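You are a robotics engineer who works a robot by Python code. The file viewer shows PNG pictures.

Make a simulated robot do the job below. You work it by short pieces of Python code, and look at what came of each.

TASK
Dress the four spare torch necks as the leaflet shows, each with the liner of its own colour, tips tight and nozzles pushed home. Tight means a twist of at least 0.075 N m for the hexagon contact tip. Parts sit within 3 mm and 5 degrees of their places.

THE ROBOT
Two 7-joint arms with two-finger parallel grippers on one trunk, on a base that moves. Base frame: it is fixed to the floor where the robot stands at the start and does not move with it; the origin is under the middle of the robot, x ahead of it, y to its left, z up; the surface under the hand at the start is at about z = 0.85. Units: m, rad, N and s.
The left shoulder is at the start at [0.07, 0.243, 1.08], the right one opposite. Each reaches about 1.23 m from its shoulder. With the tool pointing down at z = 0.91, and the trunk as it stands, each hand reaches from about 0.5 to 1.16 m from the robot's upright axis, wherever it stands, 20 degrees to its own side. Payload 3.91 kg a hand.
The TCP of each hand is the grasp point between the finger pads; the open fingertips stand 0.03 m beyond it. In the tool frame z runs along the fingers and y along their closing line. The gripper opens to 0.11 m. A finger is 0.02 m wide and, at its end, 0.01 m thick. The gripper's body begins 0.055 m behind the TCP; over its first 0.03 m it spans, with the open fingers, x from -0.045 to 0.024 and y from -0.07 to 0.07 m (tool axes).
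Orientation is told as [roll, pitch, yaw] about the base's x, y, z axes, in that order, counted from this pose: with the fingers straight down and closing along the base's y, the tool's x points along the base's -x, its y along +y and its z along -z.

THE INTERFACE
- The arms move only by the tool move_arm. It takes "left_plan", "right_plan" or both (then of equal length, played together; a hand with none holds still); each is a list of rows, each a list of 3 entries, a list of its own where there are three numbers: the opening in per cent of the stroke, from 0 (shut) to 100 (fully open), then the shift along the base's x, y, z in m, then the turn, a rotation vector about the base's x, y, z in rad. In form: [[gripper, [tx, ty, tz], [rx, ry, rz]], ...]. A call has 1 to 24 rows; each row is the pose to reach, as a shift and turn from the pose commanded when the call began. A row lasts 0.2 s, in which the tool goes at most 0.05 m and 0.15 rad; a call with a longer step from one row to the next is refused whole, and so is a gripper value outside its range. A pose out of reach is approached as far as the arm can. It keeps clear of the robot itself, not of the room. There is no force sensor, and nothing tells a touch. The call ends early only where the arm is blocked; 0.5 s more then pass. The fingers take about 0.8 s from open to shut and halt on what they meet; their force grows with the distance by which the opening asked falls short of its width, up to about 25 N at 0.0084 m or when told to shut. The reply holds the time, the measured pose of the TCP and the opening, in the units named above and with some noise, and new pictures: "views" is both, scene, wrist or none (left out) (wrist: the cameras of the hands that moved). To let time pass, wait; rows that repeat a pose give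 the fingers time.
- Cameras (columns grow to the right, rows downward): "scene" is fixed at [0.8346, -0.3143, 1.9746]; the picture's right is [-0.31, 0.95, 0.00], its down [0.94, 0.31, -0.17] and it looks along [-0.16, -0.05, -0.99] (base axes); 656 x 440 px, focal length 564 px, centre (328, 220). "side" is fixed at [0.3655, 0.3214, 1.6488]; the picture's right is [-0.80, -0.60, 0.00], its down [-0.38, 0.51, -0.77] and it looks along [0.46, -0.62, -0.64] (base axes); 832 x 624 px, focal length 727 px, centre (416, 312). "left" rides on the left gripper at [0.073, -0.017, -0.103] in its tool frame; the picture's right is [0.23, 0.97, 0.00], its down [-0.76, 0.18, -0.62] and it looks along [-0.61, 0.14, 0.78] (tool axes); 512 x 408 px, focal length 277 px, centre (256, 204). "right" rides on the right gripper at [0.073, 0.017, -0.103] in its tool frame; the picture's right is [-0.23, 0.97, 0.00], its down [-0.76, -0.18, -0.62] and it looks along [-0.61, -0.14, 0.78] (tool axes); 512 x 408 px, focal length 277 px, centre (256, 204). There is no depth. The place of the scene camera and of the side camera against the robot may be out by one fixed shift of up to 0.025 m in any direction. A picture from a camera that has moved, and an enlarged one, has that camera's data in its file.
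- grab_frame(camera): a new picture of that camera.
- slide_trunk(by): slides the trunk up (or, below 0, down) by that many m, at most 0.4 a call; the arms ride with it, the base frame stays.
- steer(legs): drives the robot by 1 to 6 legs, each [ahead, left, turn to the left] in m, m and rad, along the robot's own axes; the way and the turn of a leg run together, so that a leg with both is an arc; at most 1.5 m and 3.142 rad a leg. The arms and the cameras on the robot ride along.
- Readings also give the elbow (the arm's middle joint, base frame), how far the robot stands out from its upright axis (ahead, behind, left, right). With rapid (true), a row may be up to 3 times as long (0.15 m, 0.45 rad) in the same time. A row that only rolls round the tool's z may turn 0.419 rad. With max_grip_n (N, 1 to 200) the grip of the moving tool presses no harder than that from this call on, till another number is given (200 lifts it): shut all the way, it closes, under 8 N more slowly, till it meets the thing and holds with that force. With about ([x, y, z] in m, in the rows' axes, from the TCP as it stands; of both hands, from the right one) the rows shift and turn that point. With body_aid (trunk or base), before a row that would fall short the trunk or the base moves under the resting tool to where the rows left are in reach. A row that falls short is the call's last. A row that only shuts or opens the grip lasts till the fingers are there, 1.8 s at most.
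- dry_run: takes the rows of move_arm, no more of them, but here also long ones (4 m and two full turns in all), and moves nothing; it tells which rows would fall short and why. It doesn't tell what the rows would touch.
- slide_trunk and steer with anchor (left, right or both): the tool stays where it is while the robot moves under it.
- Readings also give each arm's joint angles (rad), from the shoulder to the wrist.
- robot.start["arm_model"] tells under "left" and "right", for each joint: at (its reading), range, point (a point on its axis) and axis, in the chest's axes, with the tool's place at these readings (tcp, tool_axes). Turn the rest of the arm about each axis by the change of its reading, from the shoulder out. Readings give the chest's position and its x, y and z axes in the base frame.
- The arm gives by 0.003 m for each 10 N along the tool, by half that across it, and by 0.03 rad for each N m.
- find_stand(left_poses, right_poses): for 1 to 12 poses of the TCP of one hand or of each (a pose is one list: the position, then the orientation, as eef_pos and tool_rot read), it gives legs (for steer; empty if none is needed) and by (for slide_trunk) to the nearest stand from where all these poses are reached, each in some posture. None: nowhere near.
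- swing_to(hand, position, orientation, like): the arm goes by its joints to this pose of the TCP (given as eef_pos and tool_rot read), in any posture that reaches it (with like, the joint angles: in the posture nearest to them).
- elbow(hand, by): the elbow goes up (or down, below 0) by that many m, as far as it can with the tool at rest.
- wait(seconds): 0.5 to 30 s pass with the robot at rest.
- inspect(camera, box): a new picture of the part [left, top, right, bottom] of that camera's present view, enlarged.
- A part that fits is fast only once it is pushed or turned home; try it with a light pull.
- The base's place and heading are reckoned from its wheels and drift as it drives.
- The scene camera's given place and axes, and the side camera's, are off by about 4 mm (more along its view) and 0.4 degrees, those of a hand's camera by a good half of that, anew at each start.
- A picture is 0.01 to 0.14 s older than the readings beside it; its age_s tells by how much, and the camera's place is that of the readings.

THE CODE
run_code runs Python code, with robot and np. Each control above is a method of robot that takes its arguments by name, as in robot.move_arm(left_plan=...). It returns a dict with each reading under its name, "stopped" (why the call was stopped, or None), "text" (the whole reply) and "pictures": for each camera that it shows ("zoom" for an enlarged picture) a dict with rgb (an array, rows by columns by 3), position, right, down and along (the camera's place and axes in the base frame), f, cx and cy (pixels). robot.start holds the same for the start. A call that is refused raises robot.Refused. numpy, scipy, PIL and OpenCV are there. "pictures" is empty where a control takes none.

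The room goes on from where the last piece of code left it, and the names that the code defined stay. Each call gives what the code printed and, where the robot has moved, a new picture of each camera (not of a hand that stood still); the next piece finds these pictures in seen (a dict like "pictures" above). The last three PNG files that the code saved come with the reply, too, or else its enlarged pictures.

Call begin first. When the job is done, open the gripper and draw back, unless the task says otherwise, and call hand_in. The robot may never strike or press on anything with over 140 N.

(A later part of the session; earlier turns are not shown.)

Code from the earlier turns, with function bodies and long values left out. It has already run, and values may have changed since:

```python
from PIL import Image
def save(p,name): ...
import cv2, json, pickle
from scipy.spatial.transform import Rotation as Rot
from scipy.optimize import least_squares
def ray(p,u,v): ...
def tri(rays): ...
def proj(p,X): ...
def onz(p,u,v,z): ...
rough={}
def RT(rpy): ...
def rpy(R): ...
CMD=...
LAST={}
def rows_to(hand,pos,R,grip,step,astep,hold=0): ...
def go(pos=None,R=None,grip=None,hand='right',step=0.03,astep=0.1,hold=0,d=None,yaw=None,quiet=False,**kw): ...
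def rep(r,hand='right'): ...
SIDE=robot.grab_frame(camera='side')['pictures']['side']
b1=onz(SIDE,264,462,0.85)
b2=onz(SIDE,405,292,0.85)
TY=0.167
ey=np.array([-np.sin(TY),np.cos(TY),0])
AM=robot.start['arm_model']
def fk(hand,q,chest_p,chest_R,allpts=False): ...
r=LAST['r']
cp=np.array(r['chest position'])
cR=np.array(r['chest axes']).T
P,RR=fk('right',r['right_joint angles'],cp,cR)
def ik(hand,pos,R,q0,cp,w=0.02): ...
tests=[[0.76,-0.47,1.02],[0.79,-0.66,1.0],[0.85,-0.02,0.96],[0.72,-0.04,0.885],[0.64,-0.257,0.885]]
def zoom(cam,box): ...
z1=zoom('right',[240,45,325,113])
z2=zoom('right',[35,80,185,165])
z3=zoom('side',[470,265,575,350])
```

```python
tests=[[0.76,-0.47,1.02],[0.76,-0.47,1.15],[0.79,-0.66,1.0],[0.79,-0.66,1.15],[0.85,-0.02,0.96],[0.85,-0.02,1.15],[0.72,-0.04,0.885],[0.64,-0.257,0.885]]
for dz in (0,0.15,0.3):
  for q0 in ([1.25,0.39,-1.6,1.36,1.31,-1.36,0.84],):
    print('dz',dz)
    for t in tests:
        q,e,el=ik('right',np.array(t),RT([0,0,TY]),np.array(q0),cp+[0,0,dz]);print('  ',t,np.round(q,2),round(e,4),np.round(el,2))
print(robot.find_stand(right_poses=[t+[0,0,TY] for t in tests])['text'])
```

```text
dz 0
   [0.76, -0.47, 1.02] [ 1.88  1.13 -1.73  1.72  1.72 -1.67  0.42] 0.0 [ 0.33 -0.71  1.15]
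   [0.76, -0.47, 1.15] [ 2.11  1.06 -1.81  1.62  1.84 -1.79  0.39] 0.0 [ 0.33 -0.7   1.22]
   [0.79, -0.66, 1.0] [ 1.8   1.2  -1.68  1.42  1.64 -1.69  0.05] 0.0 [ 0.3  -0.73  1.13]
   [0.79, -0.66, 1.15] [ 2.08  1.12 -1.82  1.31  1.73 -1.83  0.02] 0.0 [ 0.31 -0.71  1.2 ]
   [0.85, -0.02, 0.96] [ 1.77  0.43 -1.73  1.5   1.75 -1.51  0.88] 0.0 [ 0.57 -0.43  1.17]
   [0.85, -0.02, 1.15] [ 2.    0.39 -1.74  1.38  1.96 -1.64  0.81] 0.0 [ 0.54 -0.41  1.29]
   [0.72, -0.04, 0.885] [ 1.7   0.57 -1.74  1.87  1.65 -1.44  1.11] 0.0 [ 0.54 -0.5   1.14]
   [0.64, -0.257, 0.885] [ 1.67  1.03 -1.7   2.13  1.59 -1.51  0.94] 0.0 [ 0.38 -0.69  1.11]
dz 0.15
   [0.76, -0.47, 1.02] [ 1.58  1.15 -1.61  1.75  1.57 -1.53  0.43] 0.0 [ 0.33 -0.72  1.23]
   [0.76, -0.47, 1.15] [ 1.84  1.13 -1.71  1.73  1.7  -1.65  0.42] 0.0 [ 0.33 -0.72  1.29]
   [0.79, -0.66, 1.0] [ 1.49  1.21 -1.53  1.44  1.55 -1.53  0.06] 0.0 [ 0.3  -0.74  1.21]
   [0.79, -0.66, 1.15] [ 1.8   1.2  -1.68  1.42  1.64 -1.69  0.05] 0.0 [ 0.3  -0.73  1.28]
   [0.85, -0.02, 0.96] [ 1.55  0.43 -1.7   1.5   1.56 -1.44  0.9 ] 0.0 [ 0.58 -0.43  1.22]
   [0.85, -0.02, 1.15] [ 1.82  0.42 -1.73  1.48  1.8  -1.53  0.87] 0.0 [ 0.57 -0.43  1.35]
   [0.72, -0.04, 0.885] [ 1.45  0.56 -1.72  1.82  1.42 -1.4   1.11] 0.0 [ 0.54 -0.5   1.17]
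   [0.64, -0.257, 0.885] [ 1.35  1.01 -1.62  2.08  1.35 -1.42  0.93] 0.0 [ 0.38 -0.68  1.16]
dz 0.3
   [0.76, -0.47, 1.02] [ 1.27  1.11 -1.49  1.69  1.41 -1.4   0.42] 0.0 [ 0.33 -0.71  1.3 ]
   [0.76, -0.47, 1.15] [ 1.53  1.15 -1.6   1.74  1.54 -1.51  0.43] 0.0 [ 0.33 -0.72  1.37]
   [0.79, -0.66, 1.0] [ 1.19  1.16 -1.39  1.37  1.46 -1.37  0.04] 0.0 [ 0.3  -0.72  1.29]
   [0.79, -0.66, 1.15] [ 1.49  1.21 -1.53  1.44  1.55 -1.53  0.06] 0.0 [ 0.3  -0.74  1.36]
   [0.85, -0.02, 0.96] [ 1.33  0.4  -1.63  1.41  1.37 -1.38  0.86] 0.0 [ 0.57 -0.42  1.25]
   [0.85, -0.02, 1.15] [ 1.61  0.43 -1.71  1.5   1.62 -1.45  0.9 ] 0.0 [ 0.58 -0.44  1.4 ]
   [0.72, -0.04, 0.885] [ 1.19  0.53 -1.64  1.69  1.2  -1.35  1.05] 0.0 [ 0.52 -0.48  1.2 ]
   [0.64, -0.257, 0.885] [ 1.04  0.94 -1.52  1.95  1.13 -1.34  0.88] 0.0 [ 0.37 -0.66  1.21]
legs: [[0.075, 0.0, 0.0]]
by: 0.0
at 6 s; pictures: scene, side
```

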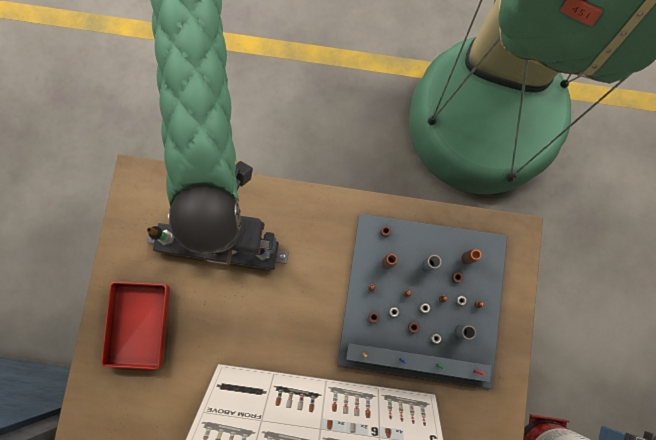

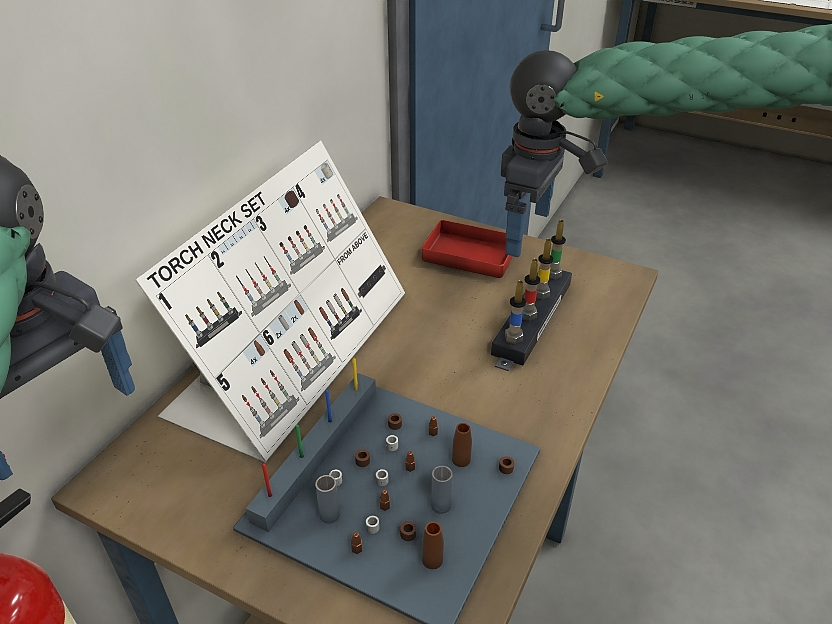

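```python
def sync(r,hands=('left','right')):
    for h in hands: CMD[h][0]=np.array(r[h+'_eef_pos']);CMD[h][1]=RT(r[h+'_tool_rot'])
r=robot.slide_trunk(by=0.15);print(r['stopped'])
for h in CMD: CMD[h][0]=CMD[h][0]+[0,0,0.15]
rep(r);rep(r,'left')
r=go([0.76,0.42,1.33],hand='left')
r=go([0.66,-0.45,1.32])
cp=np.array(r['chest position']);cR=np.array(r['chest axes']).T
q,e,el=ik('right',np.array([0.66,-0.45,1.30]),RT([0,0,TY]),np.array([1.84,1.13,-1.71,1.73,1.7,-1.65,0.42]),cp);print(q,e,el)
try:
    r=robot.swing_to(hand='right',position=[0.66,-0.45,1.30],orientation=[0,0,TY],like=q.tolist());print(r['text'])
    CMD['right'][0]=np.array([0.66,-0.45,1.30]);CMD['right'][1]=RT([0,0,TY])
except robot.Refused as ex_: print('refused',ex_)
```

```text
None
t 8.0 right pos [0.7604, -0.5017, 1.2403] err mm [ 0.4 -1.7  0.3] rot [0.004, 0.003, 0.165] w 0.1099 q [-0.562, 2.215, 0.541, 1.67, -1.047, 1.405, -2.904]
t 8.0 left pos [0.8649, 0.152, 1.3366] err mm [ 2.2  0.1 -2.6] rot [0.004, 0.003, 0.001] w 0.1101 q [1.724, 0.532, -1.213, 1.407, 1.632, -2.016, 0.913]
t 11.0 left pos [0.7585, 0.4228, 1.3315] err mm [-1.5  2.8  1.5] rot [0.002, 0.001, 0.001] w 0.1101 q [1.981, 1.023, -1.557, 1.649, 1.817, -1.908, 0.67]
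t 13.1 right pos [0.6586, -0.4502, 1.3229] err mm [-1.4 -0.2  2.9] rot [0.001, 0.001, 0.167] w 0.1099 q [-0.332, 2.161, 0.536, 1.868, -1.004, 1.527, -2.766]
[ 2.1435  1.1962 -1.764   1.8675  1.875  -1.8347  0.525 ] 6.0889165930592565e-06 [ 0.2685 -0.7285  1.3488]
time: 23.9
left_eef_pos: [0.7589, 0.4223, 1.3312]
left_tool_rot: [0.002, 0.001, 0.001]
left_gripper_width: 0.1101
left_joint angles: [1.974, 1.021, -1.548, 1.648, 1.813, -1.911, 0.67]
left_elbow: [0.3583, 0.6843, 1.3524]
right_eef_pos: [0.6607, -0.4499, 1.2991]
right_tool_rot: [-0.002, -0.002, 0.168]
right_gripper_width: 0.1099
right_joint angles: [2.084, 1.208, -1.665, 1.892, 1.864, -1.869, 0.55]
right_elbow: [0.2707, -0.7369, 1.333]
trunk travel left (down, up): [-0.675, 0.265]
robot x, y, heading: [-0.0028, -0.0021, 0.001]
stands out: [0.824, 0.27, 0.767, 0.821]
chest position: [0.0103, -0.0002, 1.225]
chest axes: [[1.0, 0.0, -0.0083], [0.0, 1.0, 0.0004], [0.0083, -0.0004, 1.0]]
at 24 s; pictures: scene, right, left, side
```

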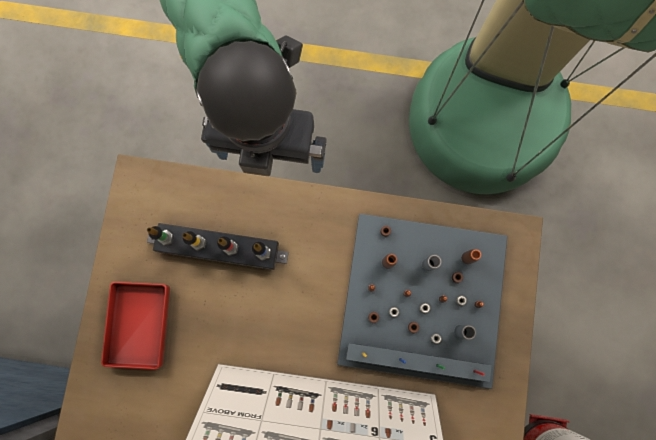

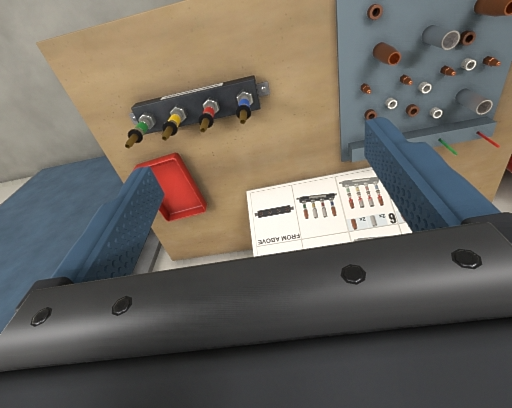

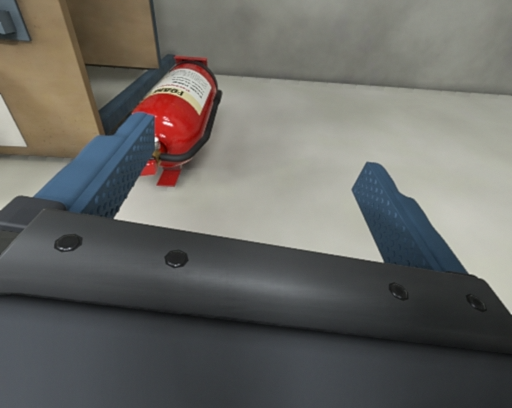

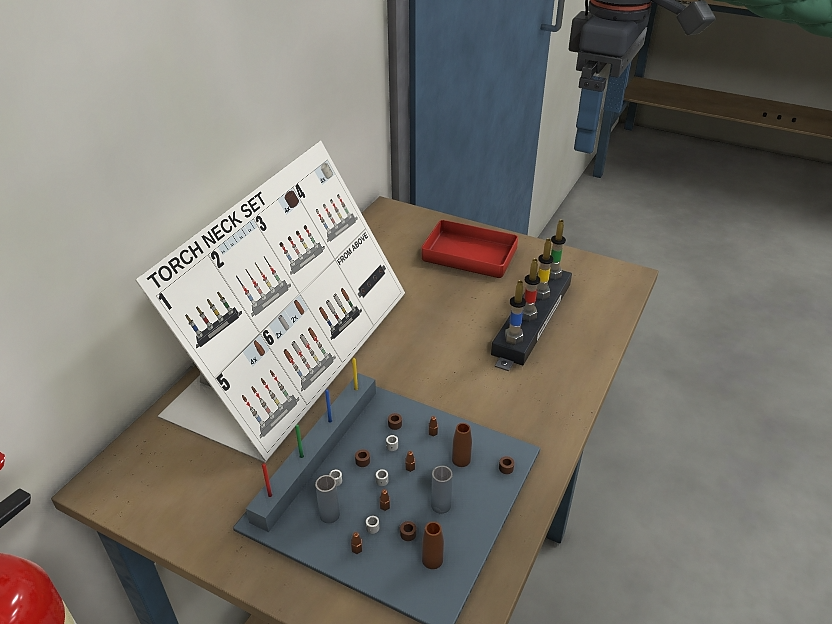

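```python
def draw(p,pts,name=None,col=(255,0,255),r=3):
    im=np.ascontiguousarray(np.asarray(p['rgb']).astype(np.uint8))
    for X in pts:
        u=proj(p,X);cv2.circle(im,(int(round(u[0])),int(round(u[1]))),r,col,1)
    if name: Image.fromarray(im).save(name)
    return im
r=go([0.765,-0.50,1.08],grip=20,hold=3)
p=robot.grab_frame(camera='right')['pictures']['right']
draw(p,list(rough.values()),'a.png')
Rt=RT(r['right_tool_rot']);pt=np.array(r['right_eef_pos'])
print(Rt.T@(p['position']-pt),Rt.T@p['right'],Rt.T@p['down'],Rt.T@p['along'])
z=zoom('right',[170,70,340,206])
w=r['right_gripper_width']/2
draw(z,[pt+Rt@np.array([sx*0.01,sy*(w+t),0.03]) for sx in(-1,1) for sy in (-1,1) for t in (0,0.01)]+[rough[k] for k in rough],'b.png')
z=zoom('side',[470,200,600,330]);draw(z,[pt+Rt@np.array([sx*0.01,sy*(w+t),0.03]) for sx in(-1,1) for sy in (-1,1) for t in (0,0.01)],'c.png')
```

```text
t 26.4 right pos [0.7623, -0.5019, 1.0796] err mm [-2.7 -1.9 -0.4] rot [-0.003, 0.003, 0.17] w 0.0221 q [1.852, 1.169, -1.834, 1.728, 1.672, -1.546, 0.374]
[ 0.0704  0.0168 -0.1034] [-0.2285  0.9736 -0.0026] [-0.7616 -0.1803 -0.6224] [-0.6065 -0.1403  0.7826]
at 26 s; pictures: scene, right, side, a.png, b.png, c.png
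```

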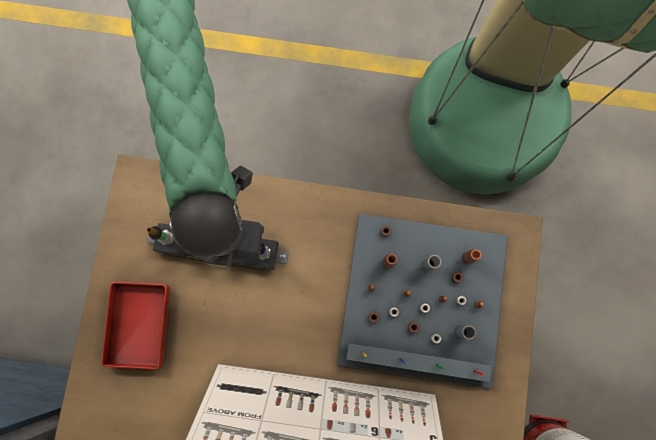

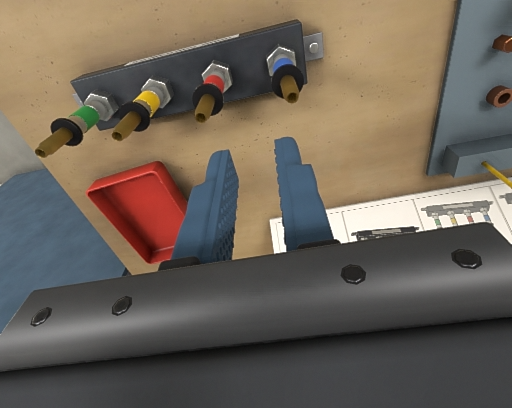

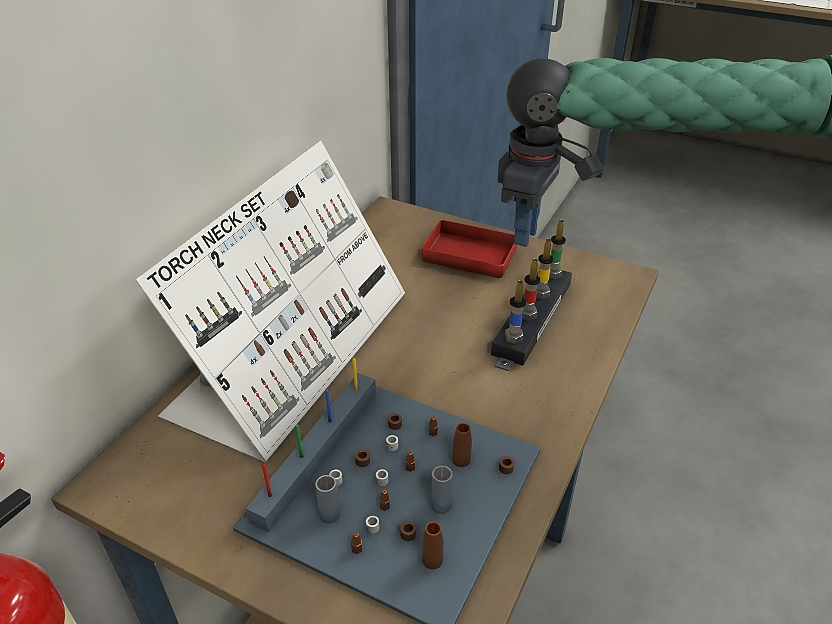

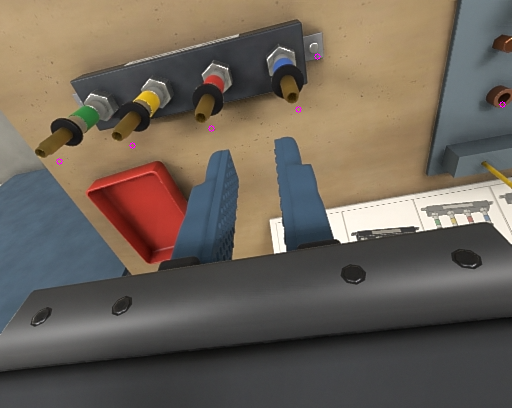

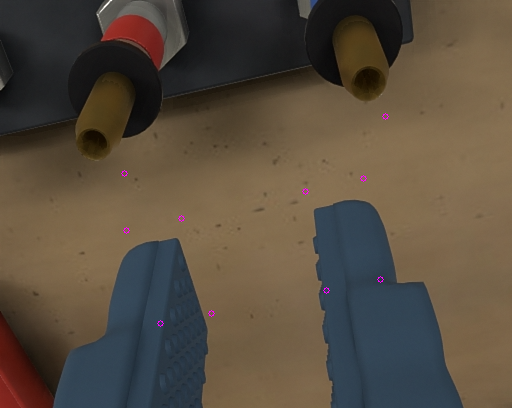

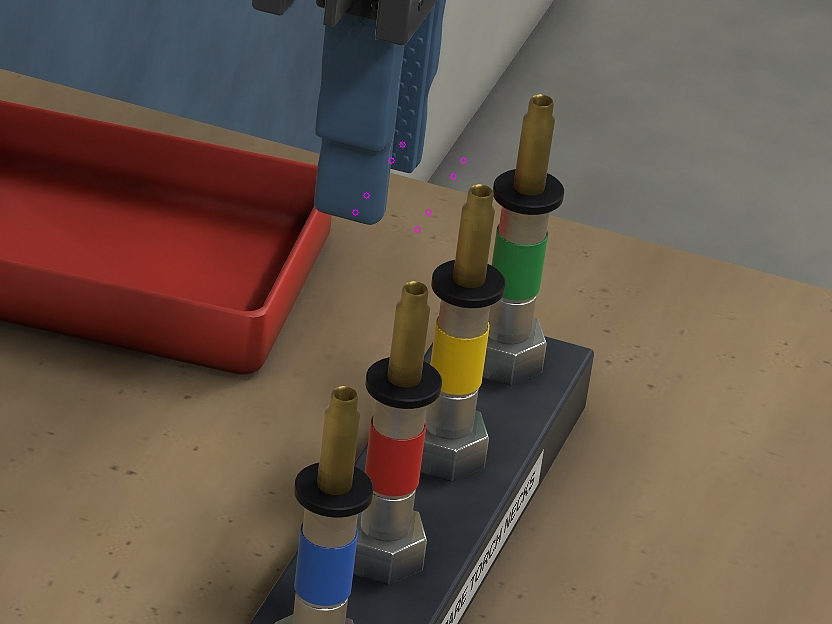

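```python
import os
SZ={'right':(512,408),'left':(512,408),'side':(832,624),'scene':(656,440)}
def boxfor(p,cam,pts,margin=4,maxzoom=6):
    W,H=SZ[cam];uv=np.array([proj(p,X) for X in pts])
    dz=(np.array(pts)-p['position'])@p['along']
    if dz.min()<0.02: return None
    lo=uv.min(0)-margin;hi=uv.max(0)+margin
    lo=np.maximum(lo,0);hi=np.minimum(hi,[W,H])
    if (hi-lo).min()<8: return None
    c=(lo+hi)/2;s=max((hi[0]-lo[0])/W,(hi[1]-lo[1])/H,1/maxzoom);s=min(s,1)
    w,h=W*s,H*s
    l=np.clip(c[0]-w/2,0,W-w);t=np.clip(c[1]-h/2,0,H-h)
    return [int(l),int(t),min(W,int(l+w+0.999)),min(H,int(t+h+0.999))]
def colpts(x,y,z0,z1,r): return [np.array([x+a*r,y+b*r,z]) for a,b in((1,0),(-1,0),(0,1),(0,-1)) for z in (z0,z1)]
def settle(s=0.6):
    r=robot.wait(seconds=s);LAST['r']=r;return r
NK=['b','r','y','g']
N0={k:rough['N'+k]+[-0.011,-0.004,0] for k in NK}
def clean():
    for f in os.listdir('.'):
        if f.endswith('_zoom.png'): os.remove(f)
VIEWS=[]
def neckview():
    r=settle(1.0);p=robot.grab_frame(camera='right')['pictures']['right']
    v=dict(cam='right',full=p,pics=[],r={k:r[k] for k in r if k!='pictures'},cmd=[np.copy(c) for c in CMD['right']],tag='neck')
    for k in NK:
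        b=boxfor(p,'right',colpts(N0[k][0],N0[k][1],0.878,0.992,0.02))
        if b: v['pics'].append(zoom('right',b))
    VIEWS.append(v);rep(r);return v
poses=[([0.76,-0.50,1.06],[0,0,TY]),([0.78,-0.63,1.06],[0,0,TY]),([0.77,-0.57,1.07],[0,0,-0.7]),([0.77,-0.57,1.07],[0,0,-1.6]),([0.77,-0.57,1.07],[0,0,-2.4]),([0.76,-0.56,1.07],[0,0,0.9]),([0.76,-0.56,1.07],[0,0,1.7]),([0.73,-0.57,1.06],[0,-0.45,TY]),([0.76,-0.57,1.07],[0.3,0,TY]),([0.76,-0.57,1.07],[-0.3,0,TY])]
for P,a in poses:
    r=go(P,RT(a),quiet=True)
    if r['stopped']: break
    neckview()
def sheet(ims,name,cols=4,w=400):
    ims=[cv2.resize(np.asarray(i).astype(np.uint8),(w,int(w*i.shape[0]/i.shape[1])),interpolation=cv2.INTER_AREA) for i in ims]
    h=max(i.shape[0] for i in ims);rows=(len(ims)+cols-1)//cols
    S=np.zeros((rows*h,cols*w,3),np.uint8)
    for n,i in enumerate(ims): S[n//cols*h:n//cols*h+i.shape[0],n%cols*w:n%cols*w+w]=i
    Image.fromarray(S).save(name)
sheet([draw(v['full'],list(N0.values())) for v in VIEWS],'a.png')
```

```text
t 28.0 right pos [0.7605, -0.501, 1.0604] err mm [ 0.5 -1.   0.4] rot [-0.003, 0.003, 0.17] w 0.0221 q [1.827, 1.18, -1.836, 1.742, 1.656, -1.524, 0.379]
t 31.0 right pos [0.7793, -0.6302, 1.0601] err mm [-0.7 -0.2  0.1] rot [-0.003, 0.003, 0.17] w 0.0221 q [1.82, 1.229, -1.841, 1.538, 1.651, -1.534, 0.129]
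t 34.3 right pos [0.7686, -0.5699, 1.0703] err mm [-1.4  0.1  0.3] rot [0.002, 0.003, -0.702] w 0.0221 q [1.815, 1.215, -1.813, 1.642, 1.651, -1.543, 1.117]
t 37.4 right pos [0.7691, -0.5698, 1.0683] err mm [-0.9  0.2 -1.7] rot [-0.006, 0.002, -1.603] w 0.0221 q [1.854, 1.211, -1.855, 1.639, 1.667, -1.543, 2.016]
t 40.4 right pos [0.7696, -0.5681, 1.069] err mm [-0.4  1.9 -1. ] rot [-0.004, -0.001, -2.402] w 0.0221 q [1.847, 1.211, -1.855, 1.644, 1.663, -1.532, 2.819]
t 44.6 right pos [0.7703, -0.5704, 1.0701] err mm [ 10.3 -10.4   0.1] rot [-0.01, -0.002, -2.676] w 0.0221 q [2.334, 1.059, -2.55, 1.637, 1.916, -1.274, 3.026]
t 47.6 right pos [0.7706, -0.5705, 1.0698] err mm [ 10.6 -10.5  -0.2] rot [-0.013, 0.002, -1.871] w 0.0221 q [2.065, 1.171, -2.142, 1.634, 1.754, -1.454, 2.269]
t 54.6 right pos [0.7527, -0.5786, 1.0629] err mm [22.7 -8.6  2.9] rot [-0.047, 0.299, -2.815] w 0.0221 q [0.581, 0.805, 0.038, 1.763, 1.007, -2.011, 3.018]
t 56.2 right pos [0.7536, -0.5786, 1.0628] err mm [-6.4 -8.6 -7.2] rot [-0.056, 0.29, -2.817] w 0.0221 q [0.59, 0.803, 0.033, 1.751, 1.011, -2.019, 3.018]
t 58.8 right pos [0.7535, -0.5789, 1.0631] err mm [-6.5 -8.9 -6.9] rot [0.54, 0.15, -2.681] w 0.0221 q [0.6, 0.948, -0.241, 1.911, 0.588, -1.925, 2.953]
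at 59 s; pictures: scene, right, side, a.png
```

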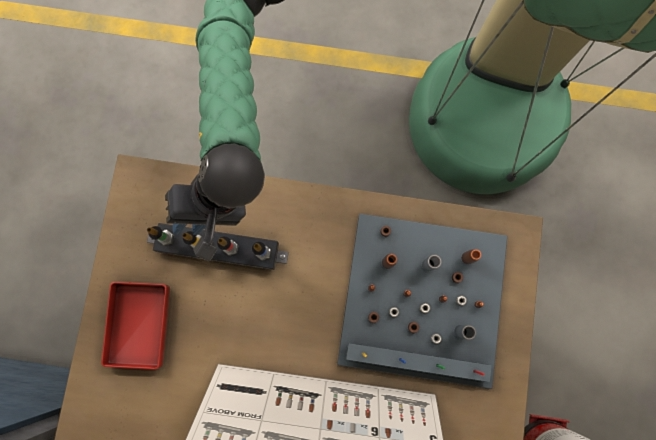

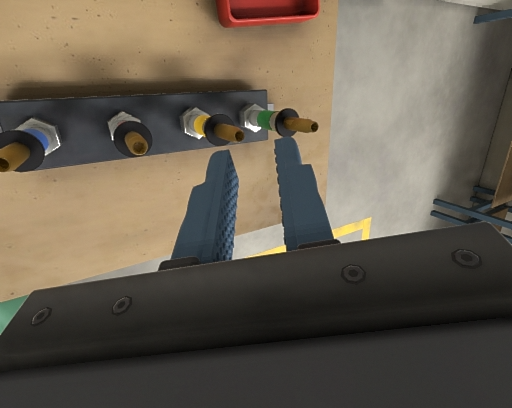

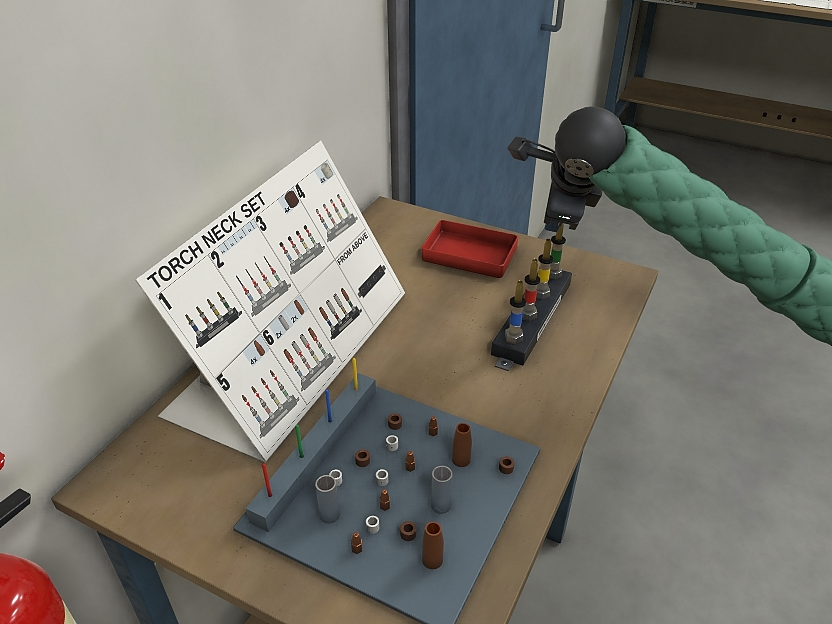

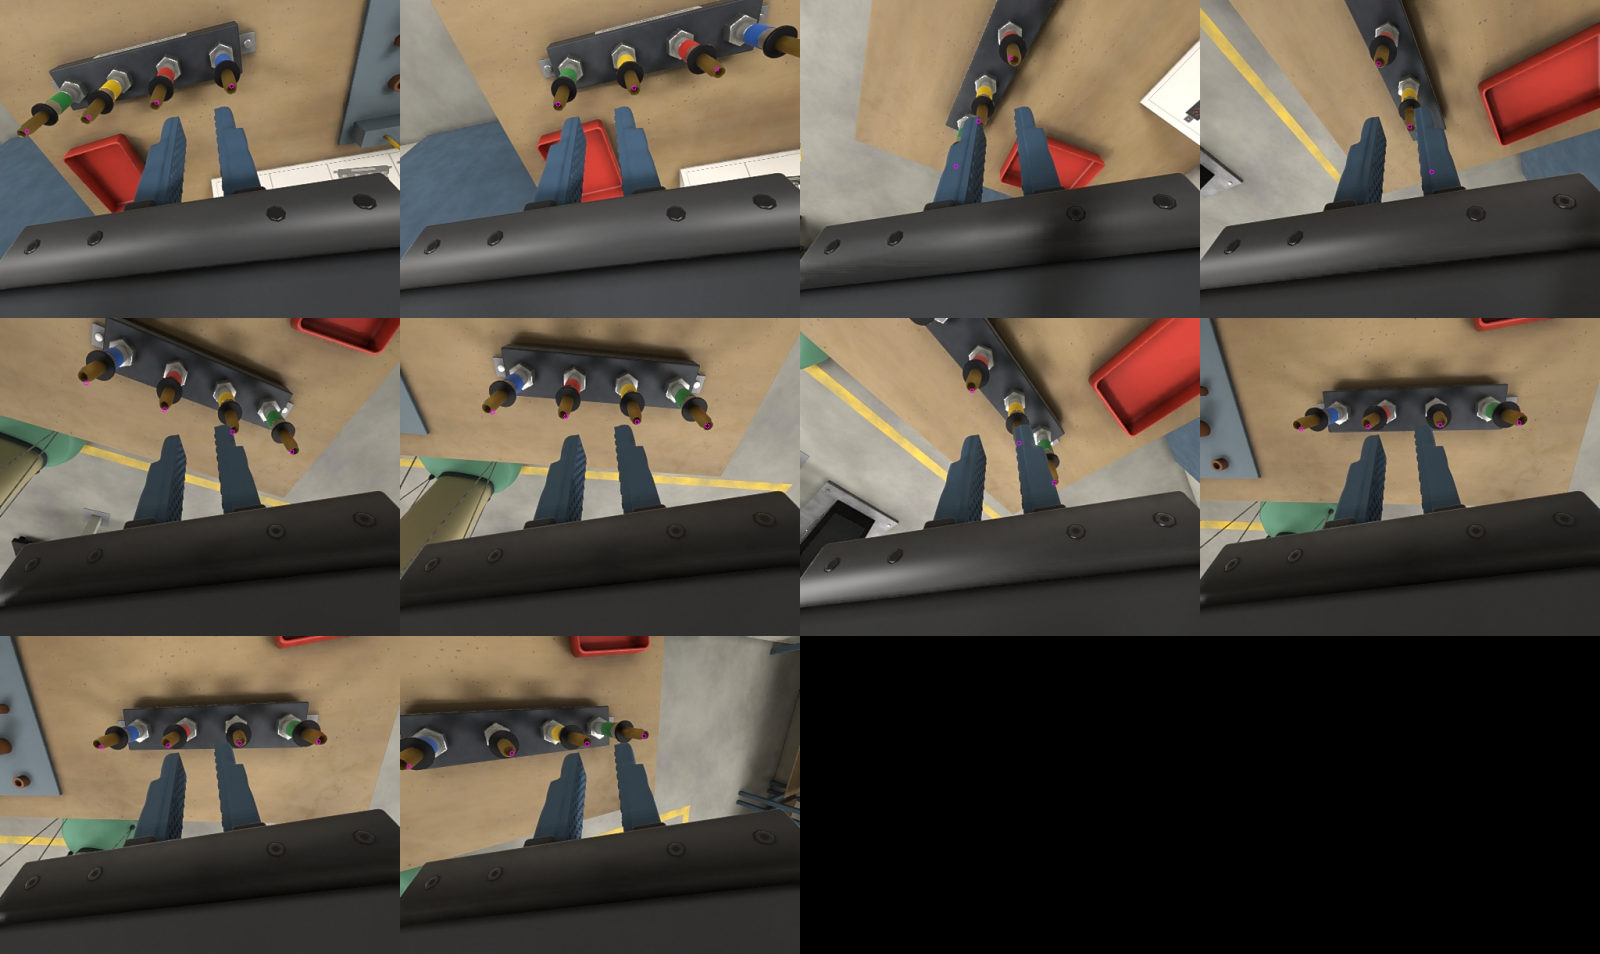

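```python
r=settle();print(r['text'])
class Short(Exception): pass
def go(pos=None,R=None,grip=None,hand='right',step=0.03,astep=0.1,hold=0,d=None,yaw=None,quiet=False,tol=0.006,**kw):
    p0,Rc,g0=CMD[hand]
    if pos is None: pos=p0.copy()
    pos=np.array(pos,float)
    if d is not None: pos=pos+np.array(d)
    if yaw is not None: R=RT([0,0,yaw])
    if R is None: R=Rc
    if grip is None: grip=g0
    assert np.linalg.norm(Rot.from_matrix(R@Rc.T).as_rotvec())<2.9,'turn too large'
    while True:
        rows=rows_to(hand,pos,R,grip,step,astep,hold)
        done=len(rows)<=24
        rows=rows[:24]
        r=robot.move_arm(**{hand+'_plan':rows},**kw)
        LAST['r']=r
        p0,Rc,g0=CMD[hand]
        CMD[hand]=[p0+np.array(rows[-1][1]),Rot.from_rotvec(rows[-1][2]).as_matrix()@Rc,grip]
        e=np.linalg.norm(np.array(r[hand+'_eef_pos'])-CMD[hand][0]);ea=np.linalg.norm(Rot.from_matrix(RT(r[hand+'_tool_rot'])@CMD[hand][1].T).as_rotvec())
        if r['stopped'] or 'short' in r['text'] or e>tol or ea>0.04:
            print('PROBLEM',r['stopped'],e,ea);print(r['text'])
            raise Short()
        if done: break
    if not quiet: rep(r,hand)
    return r
sync(r,['right'])
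r=robot.move_arm(right_plan=[[20,[-0.005*i,0,0.025*i],[0,0,0.05*i]] for i in range(1,9)]);print(r['text'])
```

```text
time: 59.4
left_eef_pos: [0.7582, 0.4222, 1.3328]
left_tool_rot: [0.002, 0.001, 0.001]
left_gripper_width: 0.1101
left_joint angles: [1.974, 1.021, -1.546, 1.648, 1.813, -1.913, 0.67]
left_elbow: [0.3595, 0.684, 1.3497]
right_eef_pos: [0.7536, -0.5789, 1.0631]
right_tool_rot: [0.54, 0.15, -2.681]
right_gripper_width: 0.0221
right_joint angles: [0.6, 0.948, -0.241, 1.911, 0.588, -1.925, 2.953]
right_elbow: [0.28, -0.6753, 0.9824]
trunk travel left (down, up): [-0.671, 0.269]
robot x, y, heading: [-0.0028, -0.0021, 0.001]
stands out: [0.823, 0.27, 0.768, 0.775]
chest position: [0.0101, 0.0007, 1.2252]
chest axes: [[1.0, 0.0, -0.0084], [0.0, 1.0, 0.0002], [0.0084, -0.0002, 1.0]]
time: 62.1
left_eef_pos: [0.7581, 0.4217, 1.333]
left_tool_rot: [0.002, 0.001, 0.001]
left_gripper_width: 0.1101
left_joint angles: [1.974, 1.021, -1.546, 1.648, 1.813, -1.913, 0.67]
left_elbow: [0.3595, 0.684, 1.3497]
right_eef_pos: [0.7137, -0.5818, 1.2654]
right_tool_rot: [0.54, 0.154, -2.282]
right_gripper_width: 0.0221
right_joint angles: [0.93, 1.148, -0.325, 1.941, 1.023, -1.918, 2.681]
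right_elbow: [0.2775, -0.7313, 1.1203]
right joints allow a turn about the tool's z of: [0.349, -5.76]
trunk travel left (down, up): [-0.671, 0.269]
robot x, y, heading: [-0.0028, -0.0021, 0.001]
stands out: [0.823, 0.27, 0.767, 0.828]
chest position: [0.0089, -0.001, 1.2264]
chest axes: [[1.0, -0.0001, -0.0081], [0.0001, 1.0, 0.0006], [0.0081, -0.0006, 1.0]]
at 62 s; pictures: scene, right, side
```

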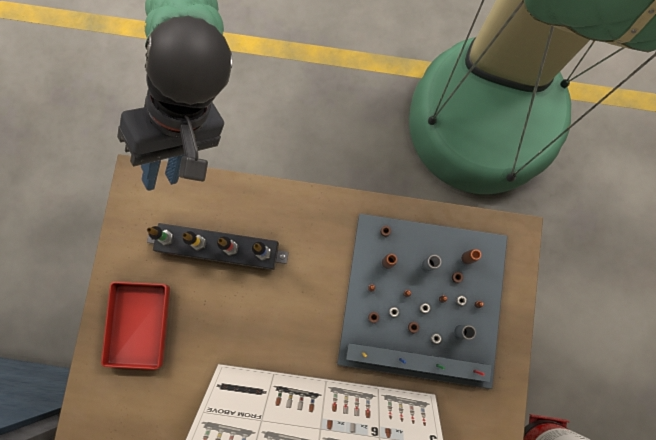

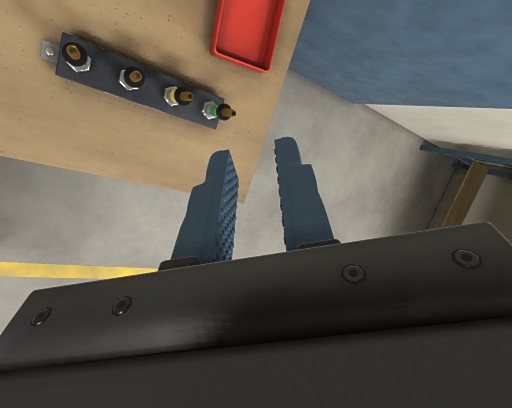

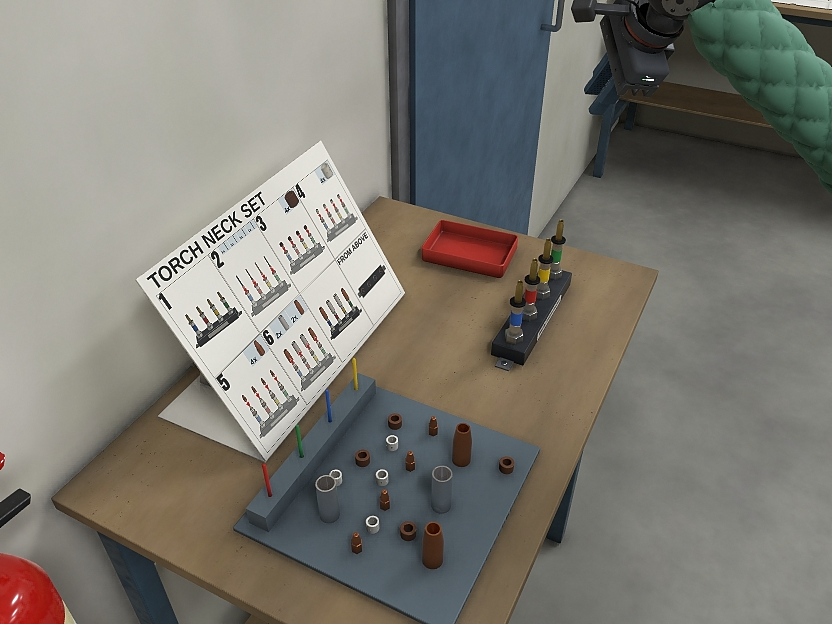

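```python
q,e,el=ik('right',np.array([0.70,-0.50,1.26]),RT([0,0,TY]),np.array([1.84,1.13,-1.71,1.73,1.7,-1.65,0.42]),cp);print(q,e,el)
r=robot.swing_to(hand='right',position=[0.70,-0.50,1.26],orientation=[0,0,TY],like=q.tolist())
CMD['right']=[np.array([0.70,-0.50,1.26]),RT([0,0,TY]),20.];rep(r)
rep(settle())
poses=[([0.76,-0.56,1.08],[0,0,0.9]),([0.76,-0.56,1.07],[0,0,1.7]),([0.76,-0.56,1.07],[0,0,2.6]),([0.72,-0.57,1.06],[0,-0.45,TY]),([0.76,-0.57,1.07],[0.3,0,TY]),([0.76,-0.57,1.07],[-0.3,0,TY]),([0.75,-0.476,1.05],[0,0,TY])]
for P,a in poses:
    r=go(P,RT(a),quiet=True)
    neckview()
sheet([draw(v['full'],list(N0.values())) for v in VIEWS[10:]],'a.png')
```

```text
[ 2.0564  1.2084 -1.7576  1.7692  1.7948 -1.7997  0.4038] 5.334205805009642e-06 [ 0.2728 -0.7313  1.3285]
t 67.5 right pos [0.7005, -0.5008, 1.2597] err mm [ 0.5 -0.8 -0.3] rot [-0.005, -0.001, 0.168] w 0.0221 q [1.995, 1.22, -1.651, 1.792, 1.778, -1.845, 0.429]
t 68.1 right pos [0.7005, -0.5008, 1.2593] err mm [ 0.5 -0.8 -0.7] rot [-0.005, -0.001, 0.168] w 0.0221 q [1.995, 1.22, -1.651, 1.792, 1.778, -1.843, 0.429]
t 71.3 right pos [0.7593, -0.5599, 1.0789] err mm [-0.7  0.1 -1.1] rot [-0.004, 0.0, 0.9] w 0.0221 q [1.78, 1.229, -1.744, 1.681, 1.635, -1.58, -0.456]
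t 74.3 right pos [0.759, -0.5606, 1.0706] err mm [-1.  -0.6  0.6] rot [0.0, -0.005, 1.701] w 0.0221 q [1.742, 1.232, -1.716, 1.677, 1.628, -1.571, -1.258]
t 77.6 right pos [0.7594, -0.56, 1.0702] err mm [-0.6  0.   0.2] rot [0.0, -0.002, 2.598] w 0.0221 q [1.745, 1.23, -1.719, 1.677, 1.627, -1.576, -2.154]
t 84.3 right pos [0.7199, -0.57, 1.061] err mm [-0.1  0.   1. ] rot [0.005, -0.45, 0.163] w 0.0221 q [1.595, 1.459, -1.588, 1.929, 1.433, -1.14, 0.335]
t 87.0 right pos [0.7598, -0.57, 1.0702] err mm [-0.2  0.   0.2] rot [0.299, -0.004, 0.171] w 0.0221 q [1.585, 1.257, -1.552, 1.578, 1.866, -1.546, 0.148]
t 89.6 right pos [0.7601, -0.5694, 1.0692] err mm [ 0.1  0.6 -0.8] rot [-0.299, -0.001, 0.17] w 0.0221 q [1.656, 1.216, -1.644, 1.754, 1.316, -1.669, 0.354]
t 91.9 right pos [0.7497, -0.4763, 1.0503] err mm [-0.3 -0.3  0.3] rot [-0.004, 0.002, 0.166] w 0.0221 q [1.585, 1.185, -1.58, 1.791, 1.569, -1.571, 0.44]
at 92 s; pictures: scene, right, side, a.png
```

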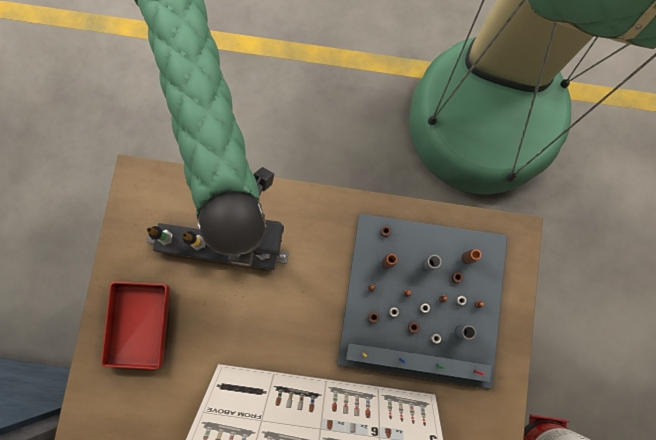

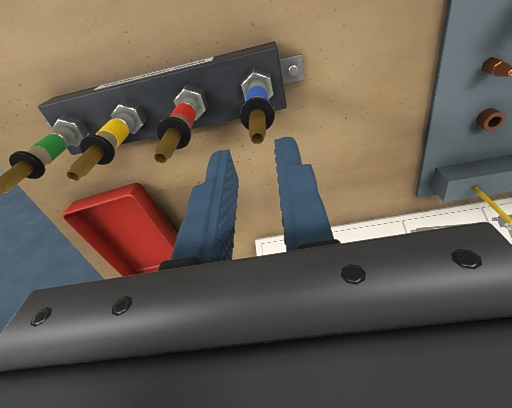

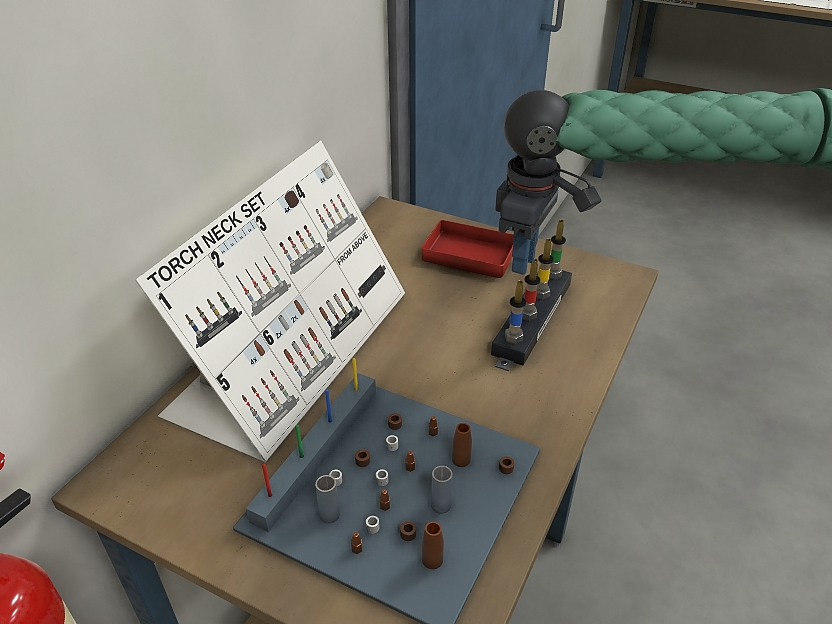

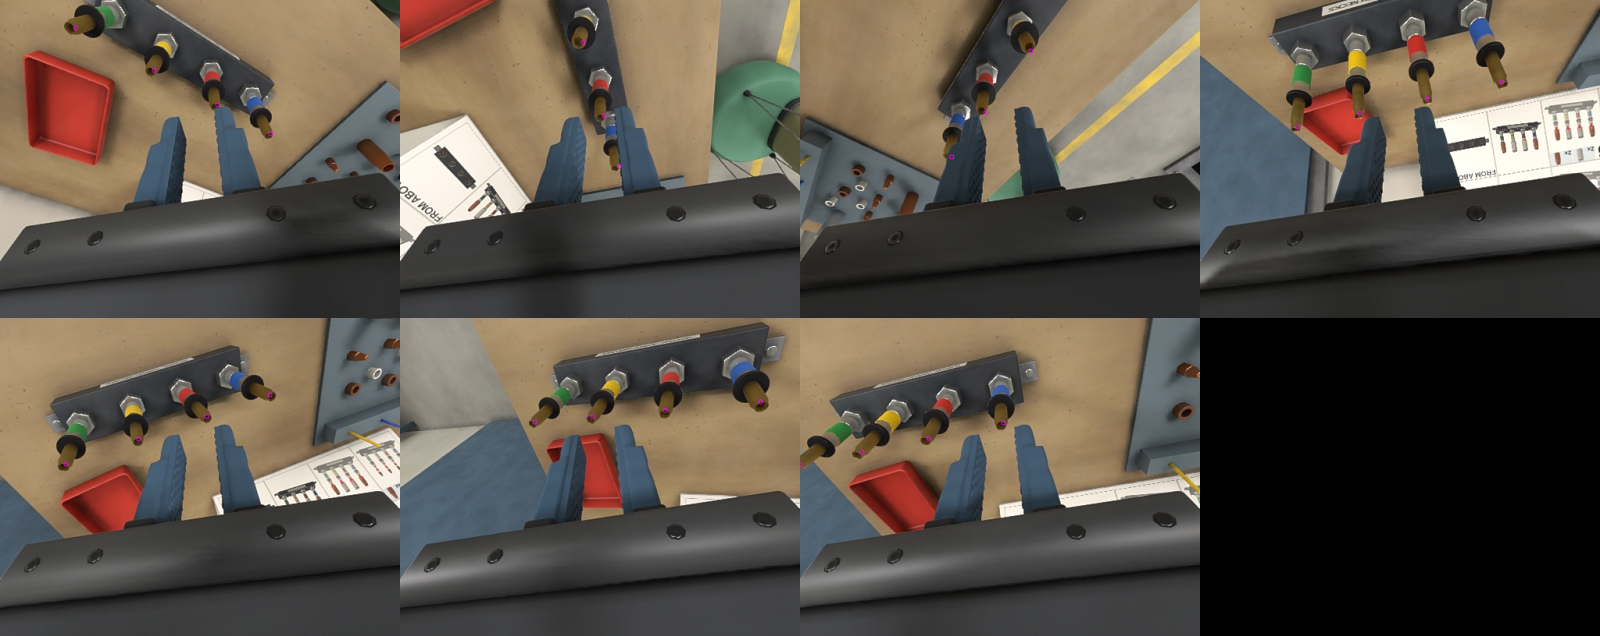

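```python
clean()
sheet(VIEWS[13]['pics']+VIEWS[16]['pics'][:2],'a.png',cols=3,w=512)
sheet([VIEWS[5]['pics'][1],VIEWS[9]['pics'][1],VIEWS[15]['pics'][0],VIEWS[11]['pics'][2],VIEWS[3]['pics'][1],VIEWS[1]['pics'][3]],'b.png',cols=3,w=512)
import os;print(os.cpu_count())
```

```text
Traceback (most recent call last):
  File "code15", line 3, in <module>
    sheet(VIEWS[13]['pics']+VIEWS[16]['pics'][:2],'a.png',cols=3,w=512)
    ~~~~~^^^^^^^^^^^^^^^^^^^^^^^^^^^^^^^^^^^^^^^^^^^^^^^^^^^^^^^^^^^^^^
  File "code12", line 37, in sheet
    ims=[cv2.resize(np.asarray(i).astype(np.uint8),(w,int(w*i.shape[0]/i.shape[1])),interpolation=cv2.INTER_AREA) for i in ims]
                    ~~~~~~~~~~~~~~~~~~~~^^^^^^^^^^
TypeError: int() argument must be a string, a bytes-like object or a real number, not 'dict'
at 92 s; pictures: none, as the robot has not moved
```

```python
def sheet(ims,name,cols=4,w=400):
    ims=[np.asarray(i['rgb'] if isinstance(i,dict) else i).astype(np.uint8) for i in ims]
    ims=[cv2.resize(i,(w,int(w*i.shape[0]/i.shape[1])),interpolation=cv2.INTER_AREA) for i in ims]
    h=max(i.shape[0] for i in ims);rows=(len(ims)+cols-1)//cols
    S=np.zeros((rows*h,min(cols,len(ims))*w,3),np.uint8)
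    for n,i in enumerate(ims): S[n//cols*h:n//cols*h+i.shape[0],n%cols*w:n%cols*w+w]=i
    Image.fromarray(S).save(name)
sheet(VIEWS[13]['pics']+VIEWS[16]['pics'][:2],'a.png',cols=3,w=512)
sheet([VIEWS[5]['pics'][1],VIEWS[9]['pics'][1],VIEWS[15]['pics'][0],VIEWS[11]['pics'][2],VIEWS[3]['pics'][1],VIEWS[1]['pics'][3]],'b.png',cols=3,w=512)
import os;print(os.cpu_count())
```

```text
2
at 92 s; pictures: a.png, b.png
```

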